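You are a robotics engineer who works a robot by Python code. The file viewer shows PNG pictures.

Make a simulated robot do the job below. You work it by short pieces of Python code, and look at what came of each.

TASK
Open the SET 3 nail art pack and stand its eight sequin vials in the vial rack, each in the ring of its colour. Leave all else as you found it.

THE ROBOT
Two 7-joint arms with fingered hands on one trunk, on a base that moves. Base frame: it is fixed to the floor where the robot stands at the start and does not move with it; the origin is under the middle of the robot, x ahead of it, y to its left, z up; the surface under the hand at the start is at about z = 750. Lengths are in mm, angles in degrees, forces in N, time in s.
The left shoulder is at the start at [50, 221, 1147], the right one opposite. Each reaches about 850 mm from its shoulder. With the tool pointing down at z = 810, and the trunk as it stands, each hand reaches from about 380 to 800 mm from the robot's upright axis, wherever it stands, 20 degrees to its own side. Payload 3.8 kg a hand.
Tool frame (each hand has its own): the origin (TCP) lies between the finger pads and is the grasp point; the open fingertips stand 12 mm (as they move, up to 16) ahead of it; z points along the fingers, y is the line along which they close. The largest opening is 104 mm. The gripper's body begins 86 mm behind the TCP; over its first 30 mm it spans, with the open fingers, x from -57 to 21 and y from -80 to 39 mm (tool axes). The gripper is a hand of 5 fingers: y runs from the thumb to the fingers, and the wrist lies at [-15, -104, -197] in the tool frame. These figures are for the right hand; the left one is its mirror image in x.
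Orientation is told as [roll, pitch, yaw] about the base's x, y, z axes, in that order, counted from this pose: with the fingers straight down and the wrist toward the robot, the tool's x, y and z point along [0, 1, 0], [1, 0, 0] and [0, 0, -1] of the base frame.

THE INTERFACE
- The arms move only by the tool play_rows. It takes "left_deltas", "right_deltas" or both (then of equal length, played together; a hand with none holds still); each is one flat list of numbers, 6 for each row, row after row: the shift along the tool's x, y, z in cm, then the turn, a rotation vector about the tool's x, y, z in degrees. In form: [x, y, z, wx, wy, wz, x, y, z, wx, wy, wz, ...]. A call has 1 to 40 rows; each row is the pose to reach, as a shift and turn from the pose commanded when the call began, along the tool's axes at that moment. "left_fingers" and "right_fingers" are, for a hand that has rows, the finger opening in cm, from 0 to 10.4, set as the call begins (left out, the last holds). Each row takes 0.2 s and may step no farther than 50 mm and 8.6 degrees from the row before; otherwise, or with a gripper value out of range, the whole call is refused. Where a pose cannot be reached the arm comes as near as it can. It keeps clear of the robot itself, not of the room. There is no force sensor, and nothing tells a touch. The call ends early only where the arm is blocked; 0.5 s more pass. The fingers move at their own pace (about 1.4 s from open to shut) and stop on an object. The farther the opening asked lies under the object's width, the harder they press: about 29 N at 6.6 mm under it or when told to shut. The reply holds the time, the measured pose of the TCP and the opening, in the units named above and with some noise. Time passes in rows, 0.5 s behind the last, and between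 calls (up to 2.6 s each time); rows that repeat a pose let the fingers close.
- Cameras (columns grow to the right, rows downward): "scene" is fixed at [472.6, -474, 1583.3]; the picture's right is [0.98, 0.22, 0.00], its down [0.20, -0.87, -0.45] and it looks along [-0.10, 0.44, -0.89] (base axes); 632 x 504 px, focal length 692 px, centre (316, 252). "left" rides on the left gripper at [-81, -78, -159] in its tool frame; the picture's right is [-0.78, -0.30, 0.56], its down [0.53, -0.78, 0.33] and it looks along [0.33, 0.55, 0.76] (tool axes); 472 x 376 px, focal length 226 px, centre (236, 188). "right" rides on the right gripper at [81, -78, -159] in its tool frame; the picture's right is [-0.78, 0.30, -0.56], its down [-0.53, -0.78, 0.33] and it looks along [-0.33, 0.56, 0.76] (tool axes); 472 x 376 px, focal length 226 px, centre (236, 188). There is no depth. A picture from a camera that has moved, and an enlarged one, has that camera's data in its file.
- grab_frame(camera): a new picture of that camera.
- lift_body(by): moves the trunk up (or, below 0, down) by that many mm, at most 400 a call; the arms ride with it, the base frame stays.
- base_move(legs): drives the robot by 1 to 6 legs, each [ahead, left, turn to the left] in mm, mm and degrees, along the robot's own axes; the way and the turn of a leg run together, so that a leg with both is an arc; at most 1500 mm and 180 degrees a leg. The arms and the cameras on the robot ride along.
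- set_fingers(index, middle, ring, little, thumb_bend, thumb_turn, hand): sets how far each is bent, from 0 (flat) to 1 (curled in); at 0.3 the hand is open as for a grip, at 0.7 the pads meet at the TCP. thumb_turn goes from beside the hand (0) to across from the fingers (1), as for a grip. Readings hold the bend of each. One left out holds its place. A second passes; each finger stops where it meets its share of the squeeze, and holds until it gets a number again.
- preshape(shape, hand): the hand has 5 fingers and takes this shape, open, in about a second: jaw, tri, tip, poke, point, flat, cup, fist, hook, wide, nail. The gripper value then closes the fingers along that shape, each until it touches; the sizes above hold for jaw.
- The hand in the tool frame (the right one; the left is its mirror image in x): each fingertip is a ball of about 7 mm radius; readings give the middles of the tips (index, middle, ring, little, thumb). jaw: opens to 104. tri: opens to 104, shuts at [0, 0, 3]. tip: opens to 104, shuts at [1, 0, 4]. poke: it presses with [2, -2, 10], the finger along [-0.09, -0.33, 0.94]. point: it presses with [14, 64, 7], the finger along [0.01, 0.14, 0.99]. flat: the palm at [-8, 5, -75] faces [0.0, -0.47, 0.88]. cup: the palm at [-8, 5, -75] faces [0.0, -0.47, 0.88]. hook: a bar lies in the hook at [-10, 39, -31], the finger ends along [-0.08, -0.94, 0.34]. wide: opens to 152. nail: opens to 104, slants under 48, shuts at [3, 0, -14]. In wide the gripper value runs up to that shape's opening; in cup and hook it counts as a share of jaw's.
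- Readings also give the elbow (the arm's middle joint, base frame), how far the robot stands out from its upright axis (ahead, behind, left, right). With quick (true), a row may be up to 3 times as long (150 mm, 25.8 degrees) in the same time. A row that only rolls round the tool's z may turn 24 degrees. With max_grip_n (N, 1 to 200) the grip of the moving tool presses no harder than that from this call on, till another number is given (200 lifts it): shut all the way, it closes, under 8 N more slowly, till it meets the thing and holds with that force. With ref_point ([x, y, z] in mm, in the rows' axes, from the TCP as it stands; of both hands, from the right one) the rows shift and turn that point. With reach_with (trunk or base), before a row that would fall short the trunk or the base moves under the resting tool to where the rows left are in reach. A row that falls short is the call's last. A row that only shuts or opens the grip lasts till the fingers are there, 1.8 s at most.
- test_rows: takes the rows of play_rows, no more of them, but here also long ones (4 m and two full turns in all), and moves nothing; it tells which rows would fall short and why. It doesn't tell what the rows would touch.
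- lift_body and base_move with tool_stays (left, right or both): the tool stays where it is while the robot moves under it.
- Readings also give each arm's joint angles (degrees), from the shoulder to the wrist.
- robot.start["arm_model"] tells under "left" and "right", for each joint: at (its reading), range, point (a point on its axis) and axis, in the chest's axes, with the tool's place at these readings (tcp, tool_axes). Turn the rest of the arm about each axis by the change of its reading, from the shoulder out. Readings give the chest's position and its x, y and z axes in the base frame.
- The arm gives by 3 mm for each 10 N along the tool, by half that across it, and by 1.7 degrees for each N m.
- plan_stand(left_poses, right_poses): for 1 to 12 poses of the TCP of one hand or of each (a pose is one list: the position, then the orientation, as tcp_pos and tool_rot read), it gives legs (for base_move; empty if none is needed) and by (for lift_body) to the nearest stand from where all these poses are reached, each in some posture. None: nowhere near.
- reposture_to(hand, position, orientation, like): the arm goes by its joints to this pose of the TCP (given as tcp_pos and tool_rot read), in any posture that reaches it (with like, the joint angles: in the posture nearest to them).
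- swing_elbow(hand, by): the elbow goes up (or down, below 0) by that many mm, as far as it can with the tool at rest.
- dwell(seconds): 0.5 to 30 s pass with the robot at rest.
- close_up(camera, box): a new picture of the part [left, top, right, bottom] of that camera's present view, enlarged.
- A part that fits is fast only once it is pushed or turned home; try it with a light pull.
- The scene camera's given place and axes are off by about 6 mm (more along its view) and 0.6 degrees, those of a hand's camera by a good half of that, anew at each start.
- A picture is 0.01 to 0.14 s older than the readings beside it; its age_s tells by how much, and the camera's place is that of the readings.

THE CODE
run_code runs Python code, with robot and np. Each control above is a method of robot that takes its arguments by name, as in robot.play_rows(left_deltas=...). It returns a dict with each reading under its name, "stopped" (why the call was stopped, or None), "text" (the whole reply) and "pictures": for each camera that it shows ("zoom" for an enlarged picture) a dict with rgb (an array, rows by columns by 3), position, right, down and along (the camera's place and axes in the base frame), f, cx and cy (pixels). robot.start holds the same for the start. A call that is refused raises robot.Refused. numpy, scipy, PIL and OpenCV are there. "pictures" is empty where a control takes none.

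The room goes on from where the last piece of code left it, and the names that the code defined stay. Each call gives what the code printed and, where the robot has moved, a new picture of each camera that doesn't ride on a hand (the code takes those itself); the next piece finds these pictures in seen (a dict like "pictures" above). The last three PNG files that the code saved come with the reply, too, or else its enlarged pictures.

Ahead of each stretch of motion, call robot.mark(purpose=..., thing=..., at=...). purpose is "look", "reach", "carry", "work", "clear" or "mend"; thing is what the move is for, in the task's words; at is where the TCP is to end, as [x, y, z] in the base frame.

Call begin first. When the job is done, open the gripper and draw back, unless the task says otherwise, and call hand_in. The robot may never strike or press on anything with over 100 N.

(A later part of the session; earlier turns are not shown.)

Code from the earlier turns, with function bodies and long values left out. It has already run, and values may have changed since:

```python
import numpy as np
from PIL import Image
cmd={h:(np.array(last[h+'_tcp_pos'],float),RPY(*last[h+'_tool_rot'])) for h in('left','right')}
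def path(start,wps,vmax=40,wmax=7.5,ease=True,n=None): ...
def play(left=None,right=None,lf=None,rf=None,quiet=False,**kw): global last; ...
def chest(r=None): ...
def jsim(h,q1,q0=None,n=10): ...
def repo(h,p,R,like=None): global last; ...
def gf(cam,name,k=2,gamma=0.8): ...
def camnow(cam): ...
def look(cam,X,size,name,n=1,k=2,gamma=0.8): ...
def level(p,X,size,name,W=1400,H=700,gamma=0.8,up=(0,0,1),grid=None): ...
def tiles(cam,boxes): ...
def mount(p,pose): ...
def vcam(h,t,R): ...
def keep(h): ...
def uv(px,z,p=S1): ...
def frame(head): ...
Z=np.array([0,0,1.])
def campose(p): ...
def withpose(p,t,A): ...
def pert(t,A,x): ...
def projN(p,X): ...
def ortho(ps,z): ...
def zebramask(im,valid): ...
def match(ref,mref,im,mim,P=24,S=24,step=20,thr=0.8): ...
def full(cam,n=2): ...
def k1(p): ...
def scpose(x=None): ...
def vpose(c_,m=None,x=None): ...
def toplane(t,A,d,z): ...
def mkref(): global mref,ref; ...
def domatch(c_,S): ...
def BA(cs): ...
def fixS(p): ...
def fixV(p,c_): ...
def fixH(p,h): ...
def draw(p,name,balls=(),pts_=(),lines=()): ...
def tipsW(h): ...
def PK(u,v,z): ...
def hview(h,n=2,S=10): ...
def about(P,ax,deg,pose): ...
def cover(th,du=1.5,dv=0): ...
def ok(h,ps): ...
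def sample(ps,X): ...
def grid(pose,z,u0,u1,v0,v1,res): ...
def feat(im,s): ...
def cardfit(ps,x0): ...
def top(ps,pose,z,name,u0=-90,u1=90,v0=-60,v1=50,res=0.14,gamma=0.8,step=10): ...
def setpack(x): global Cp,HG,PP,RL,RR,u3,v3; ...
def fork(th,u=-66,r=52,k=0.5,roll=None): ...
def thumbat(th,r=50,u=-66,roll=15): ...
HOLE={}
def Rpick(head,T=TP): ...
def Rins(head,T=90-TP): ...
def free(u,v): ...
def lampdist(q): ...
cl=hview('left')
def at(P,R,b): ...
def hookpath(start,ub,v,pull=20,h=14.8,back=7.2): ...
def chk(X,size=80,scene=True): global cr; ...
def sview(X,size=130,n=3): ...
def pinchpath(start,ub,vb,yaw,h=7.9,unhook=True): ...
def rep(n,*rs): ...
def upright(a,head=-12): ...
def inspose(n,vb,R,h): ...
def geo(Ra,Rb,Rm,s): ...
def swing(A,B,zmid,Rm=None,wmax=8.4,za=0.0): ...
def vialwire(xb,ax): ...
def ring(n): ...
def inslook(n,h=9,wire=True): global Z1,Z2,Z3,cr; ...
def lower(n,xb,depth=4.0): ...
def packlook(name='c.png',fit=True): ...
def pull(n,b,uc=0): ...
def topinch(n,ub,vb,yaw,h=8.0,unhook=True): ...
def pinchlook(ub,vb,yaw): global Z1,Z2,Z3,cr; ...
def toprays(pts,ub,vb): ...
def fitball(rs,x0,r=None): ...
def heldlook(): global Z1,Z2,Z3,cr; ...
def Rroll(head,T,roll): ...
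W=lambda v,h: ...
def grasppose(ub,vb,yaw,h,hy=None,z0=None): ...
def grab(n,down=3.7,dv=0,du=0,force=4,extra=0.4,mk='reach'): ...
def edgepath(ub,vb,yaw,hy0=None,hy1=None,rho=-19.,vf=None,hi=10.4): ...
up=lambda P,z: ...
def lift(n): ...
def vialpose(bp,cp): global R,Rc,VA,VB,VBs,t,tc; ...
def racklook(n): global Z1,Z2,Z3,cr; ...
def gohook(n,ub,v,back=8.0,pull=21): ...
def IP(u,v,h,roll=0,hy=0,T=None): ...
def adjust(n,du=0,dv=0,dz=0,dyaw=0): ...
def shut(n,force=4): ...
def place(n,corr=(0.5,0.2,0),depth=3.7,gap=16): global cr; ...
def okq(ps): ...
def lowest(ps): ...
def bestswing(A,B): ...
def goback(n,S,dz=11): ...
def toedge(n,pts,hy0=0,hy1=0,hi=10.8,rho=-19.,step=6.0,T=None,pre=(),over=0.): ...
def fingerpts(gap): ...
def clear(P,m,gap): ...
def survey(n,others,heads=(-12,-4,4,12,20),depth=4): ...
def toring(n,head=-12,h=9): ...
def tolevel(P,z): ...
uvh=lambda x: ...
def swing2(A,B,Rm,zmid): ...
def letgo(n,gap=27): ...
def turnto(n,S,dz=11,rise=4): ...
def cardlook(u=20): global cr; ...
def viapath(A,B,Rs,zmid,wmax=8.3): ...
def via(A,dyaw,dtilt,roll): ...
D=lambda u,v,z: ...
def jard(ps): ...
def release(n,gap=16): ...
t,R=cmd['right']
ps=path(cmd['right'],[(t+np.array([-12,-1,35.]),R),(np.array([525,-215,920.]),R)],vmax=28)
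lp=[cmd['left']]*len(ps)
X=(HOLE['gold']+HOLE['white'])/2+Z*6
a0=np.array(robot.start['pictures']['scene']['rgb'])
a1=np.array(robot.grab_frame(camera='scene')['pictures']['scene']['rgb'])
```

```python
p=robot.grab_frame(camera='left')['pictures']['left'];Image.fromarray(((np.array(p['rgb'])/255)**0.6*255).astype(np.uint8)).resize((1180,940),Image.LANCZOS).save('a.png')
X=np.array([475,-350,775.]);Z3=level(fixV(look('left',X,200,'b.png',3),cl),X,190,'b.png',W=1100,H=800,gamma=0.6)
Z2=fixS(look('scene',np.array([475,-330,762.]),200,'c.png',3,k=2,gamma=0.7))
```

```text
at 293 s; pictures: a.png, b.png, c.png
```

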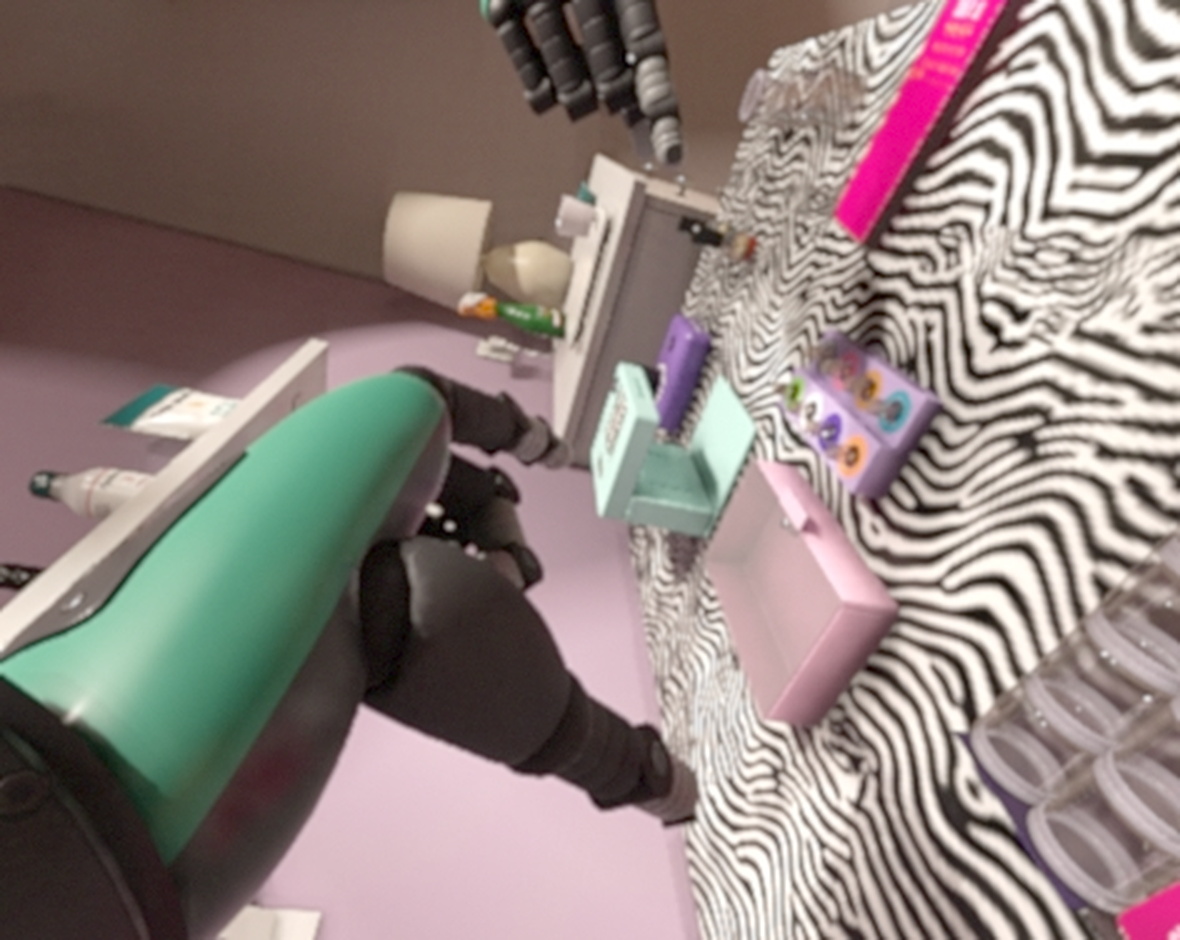

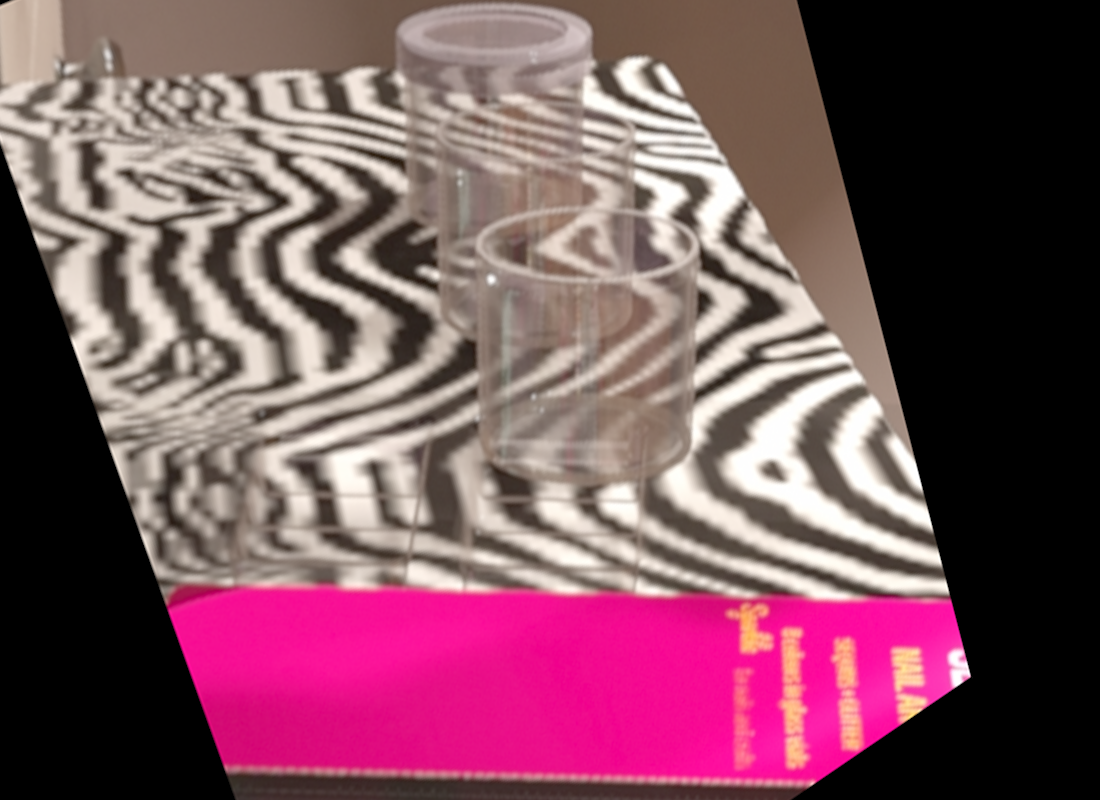

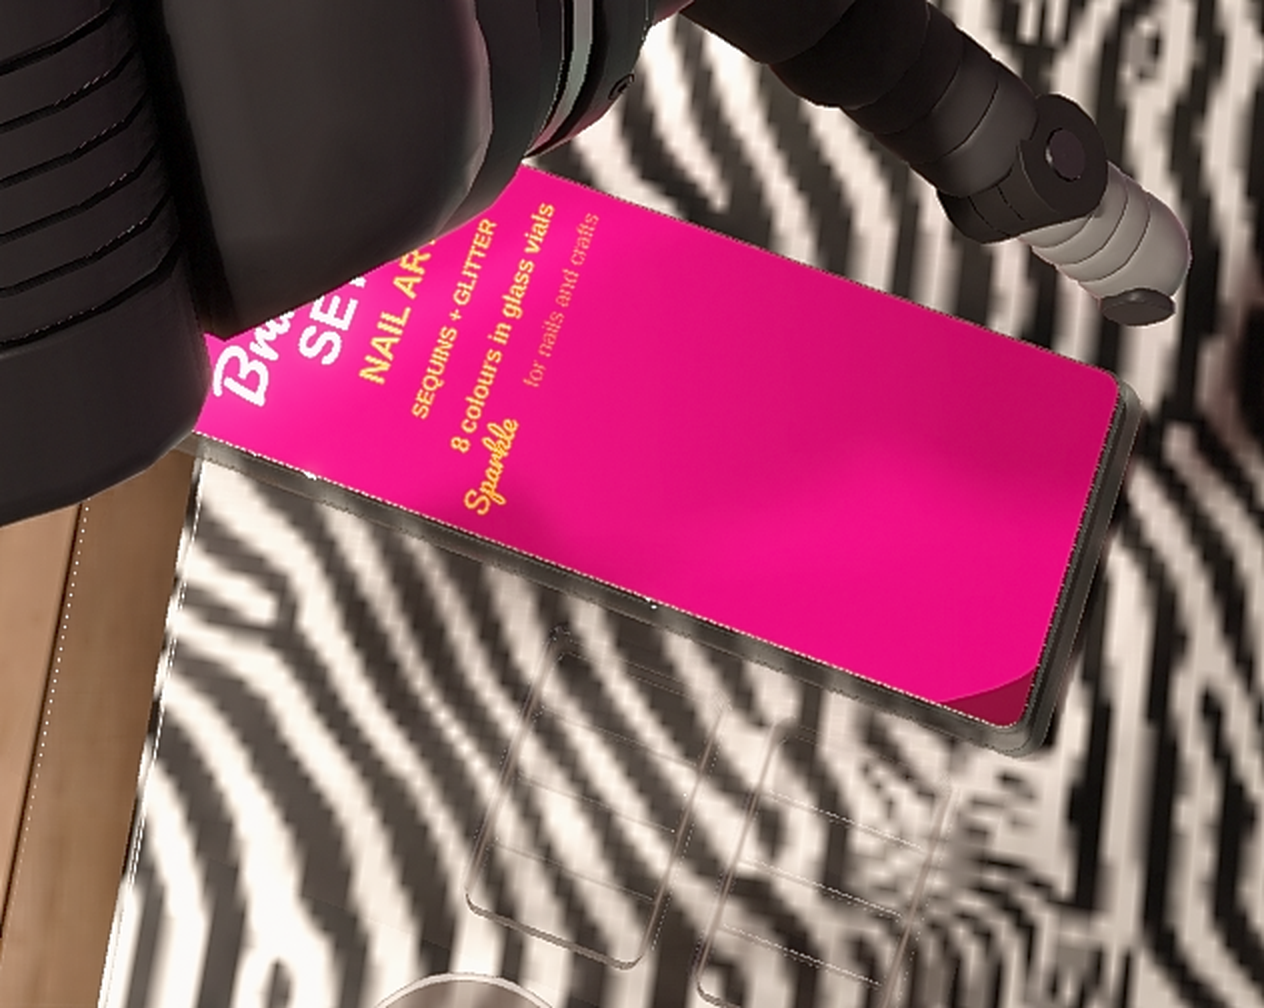

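```python
from PIL import Image
r = robot.grab_frame(camera="scene")
p = r["pictures"]["scene"]
Image.fromarray(np.asarray(p["rgb"]).astype(np.uint8)).resize((1264,1008), Image.LANCZOS).save("final_scene.png")
r2 = robot.grab_frame(camera="left")
p2 = r2["pictures"]["left"]
Image.fromarray(np.asarray(p2["rgb"]).astype(np.uint8)).resize((1416,1128), Image.LANCZOS).save("final_left.png")
print(r2["text"][:1500])
```

```text
taken
at 296 s; pictures: final_scene.png, final_left.png
```

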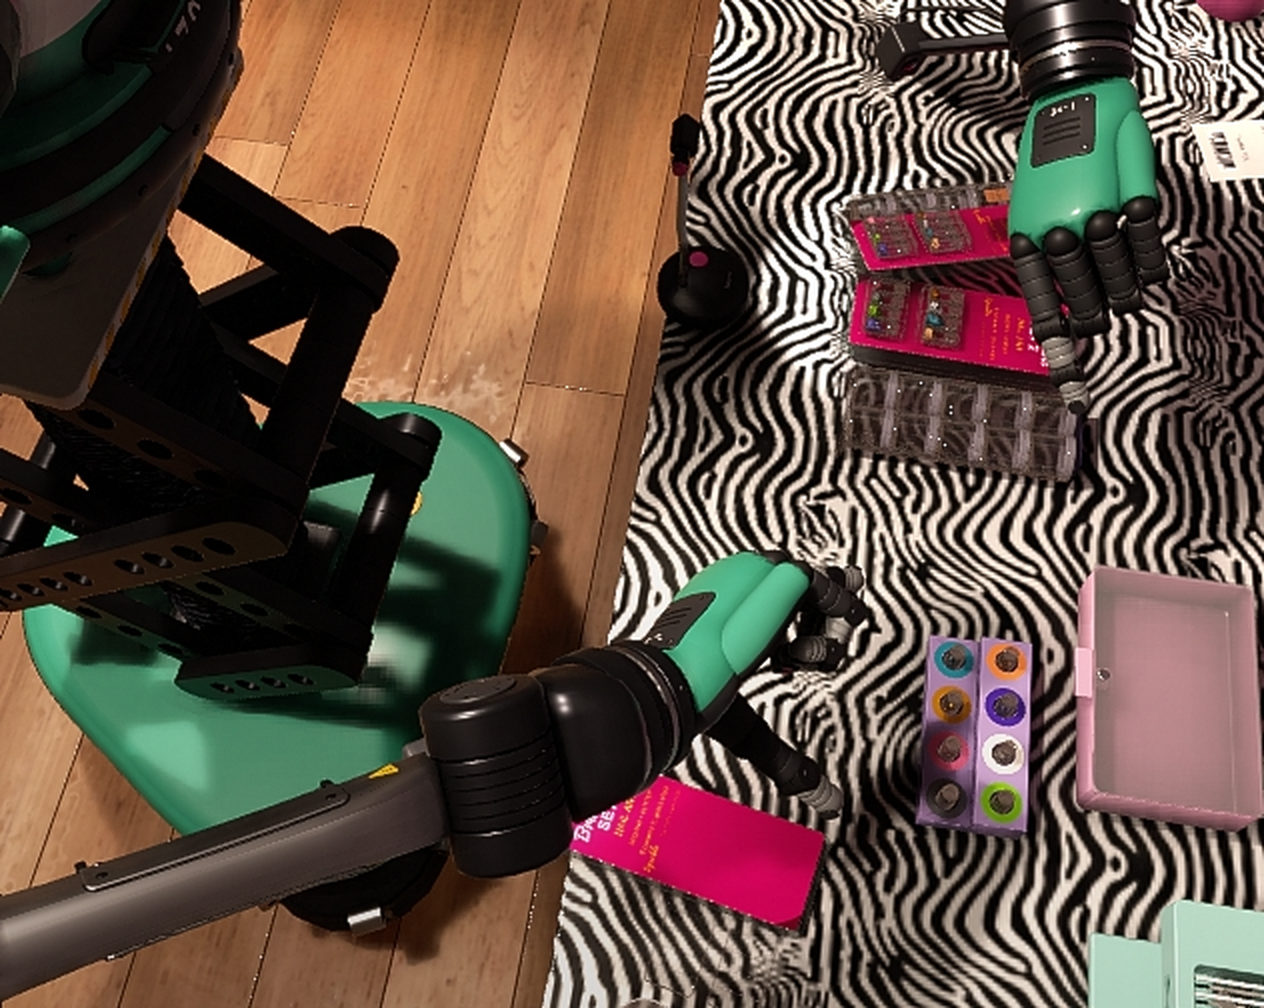

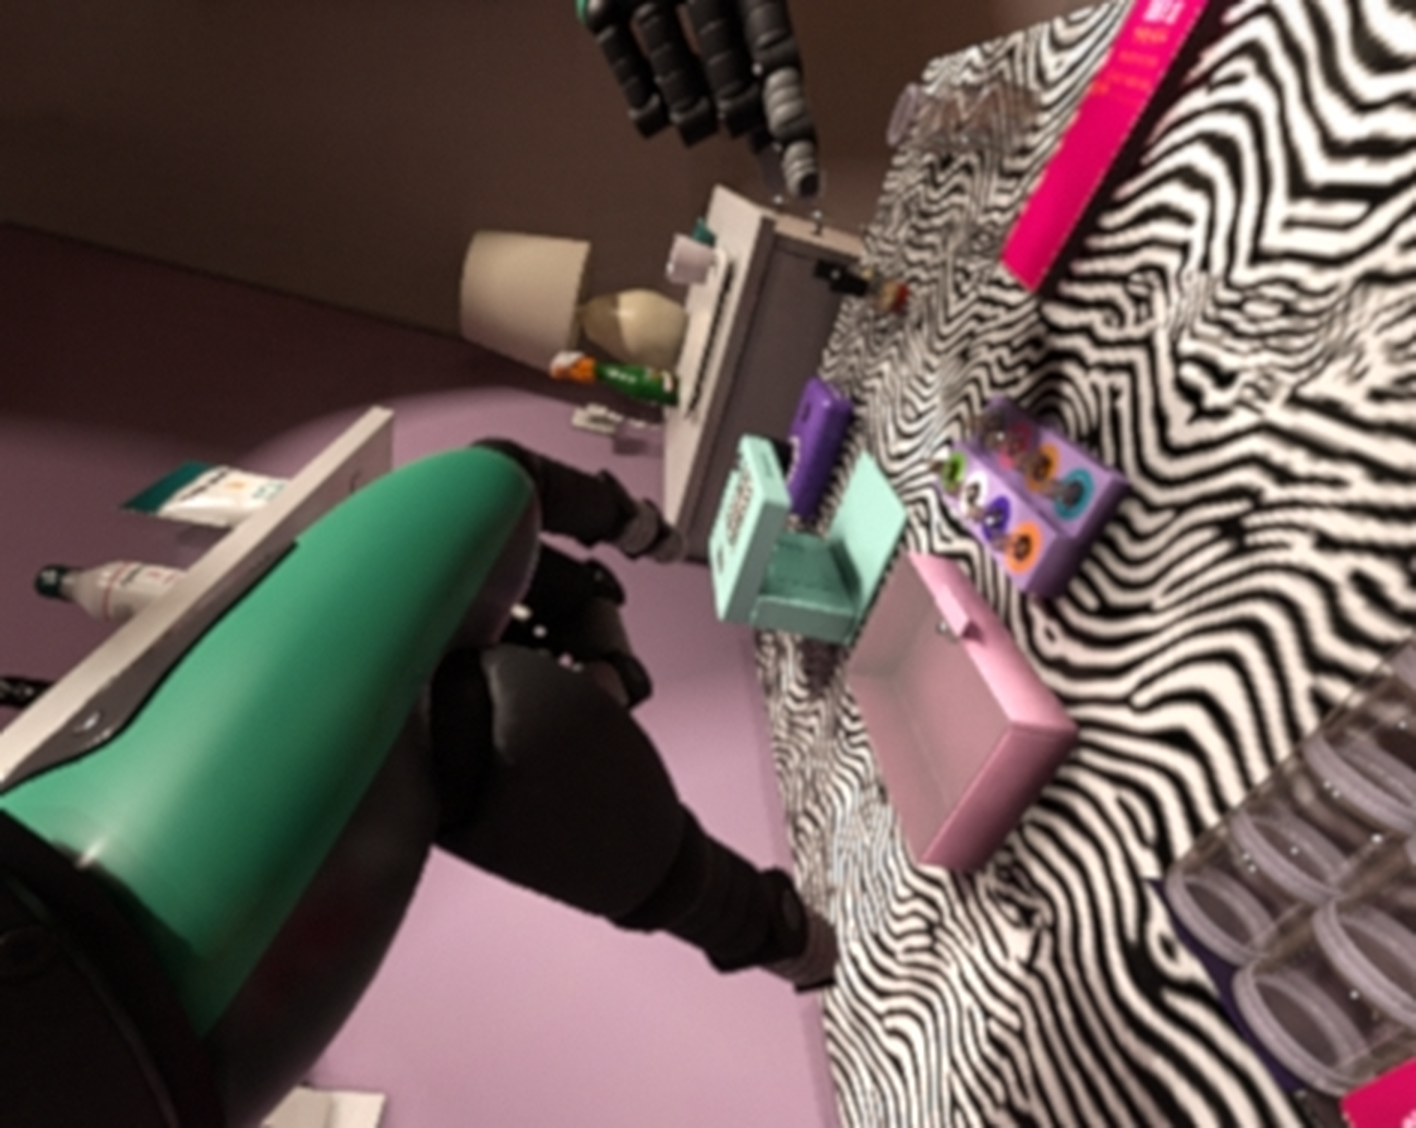

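Request:
hand_in()

```text
Handed in.
```

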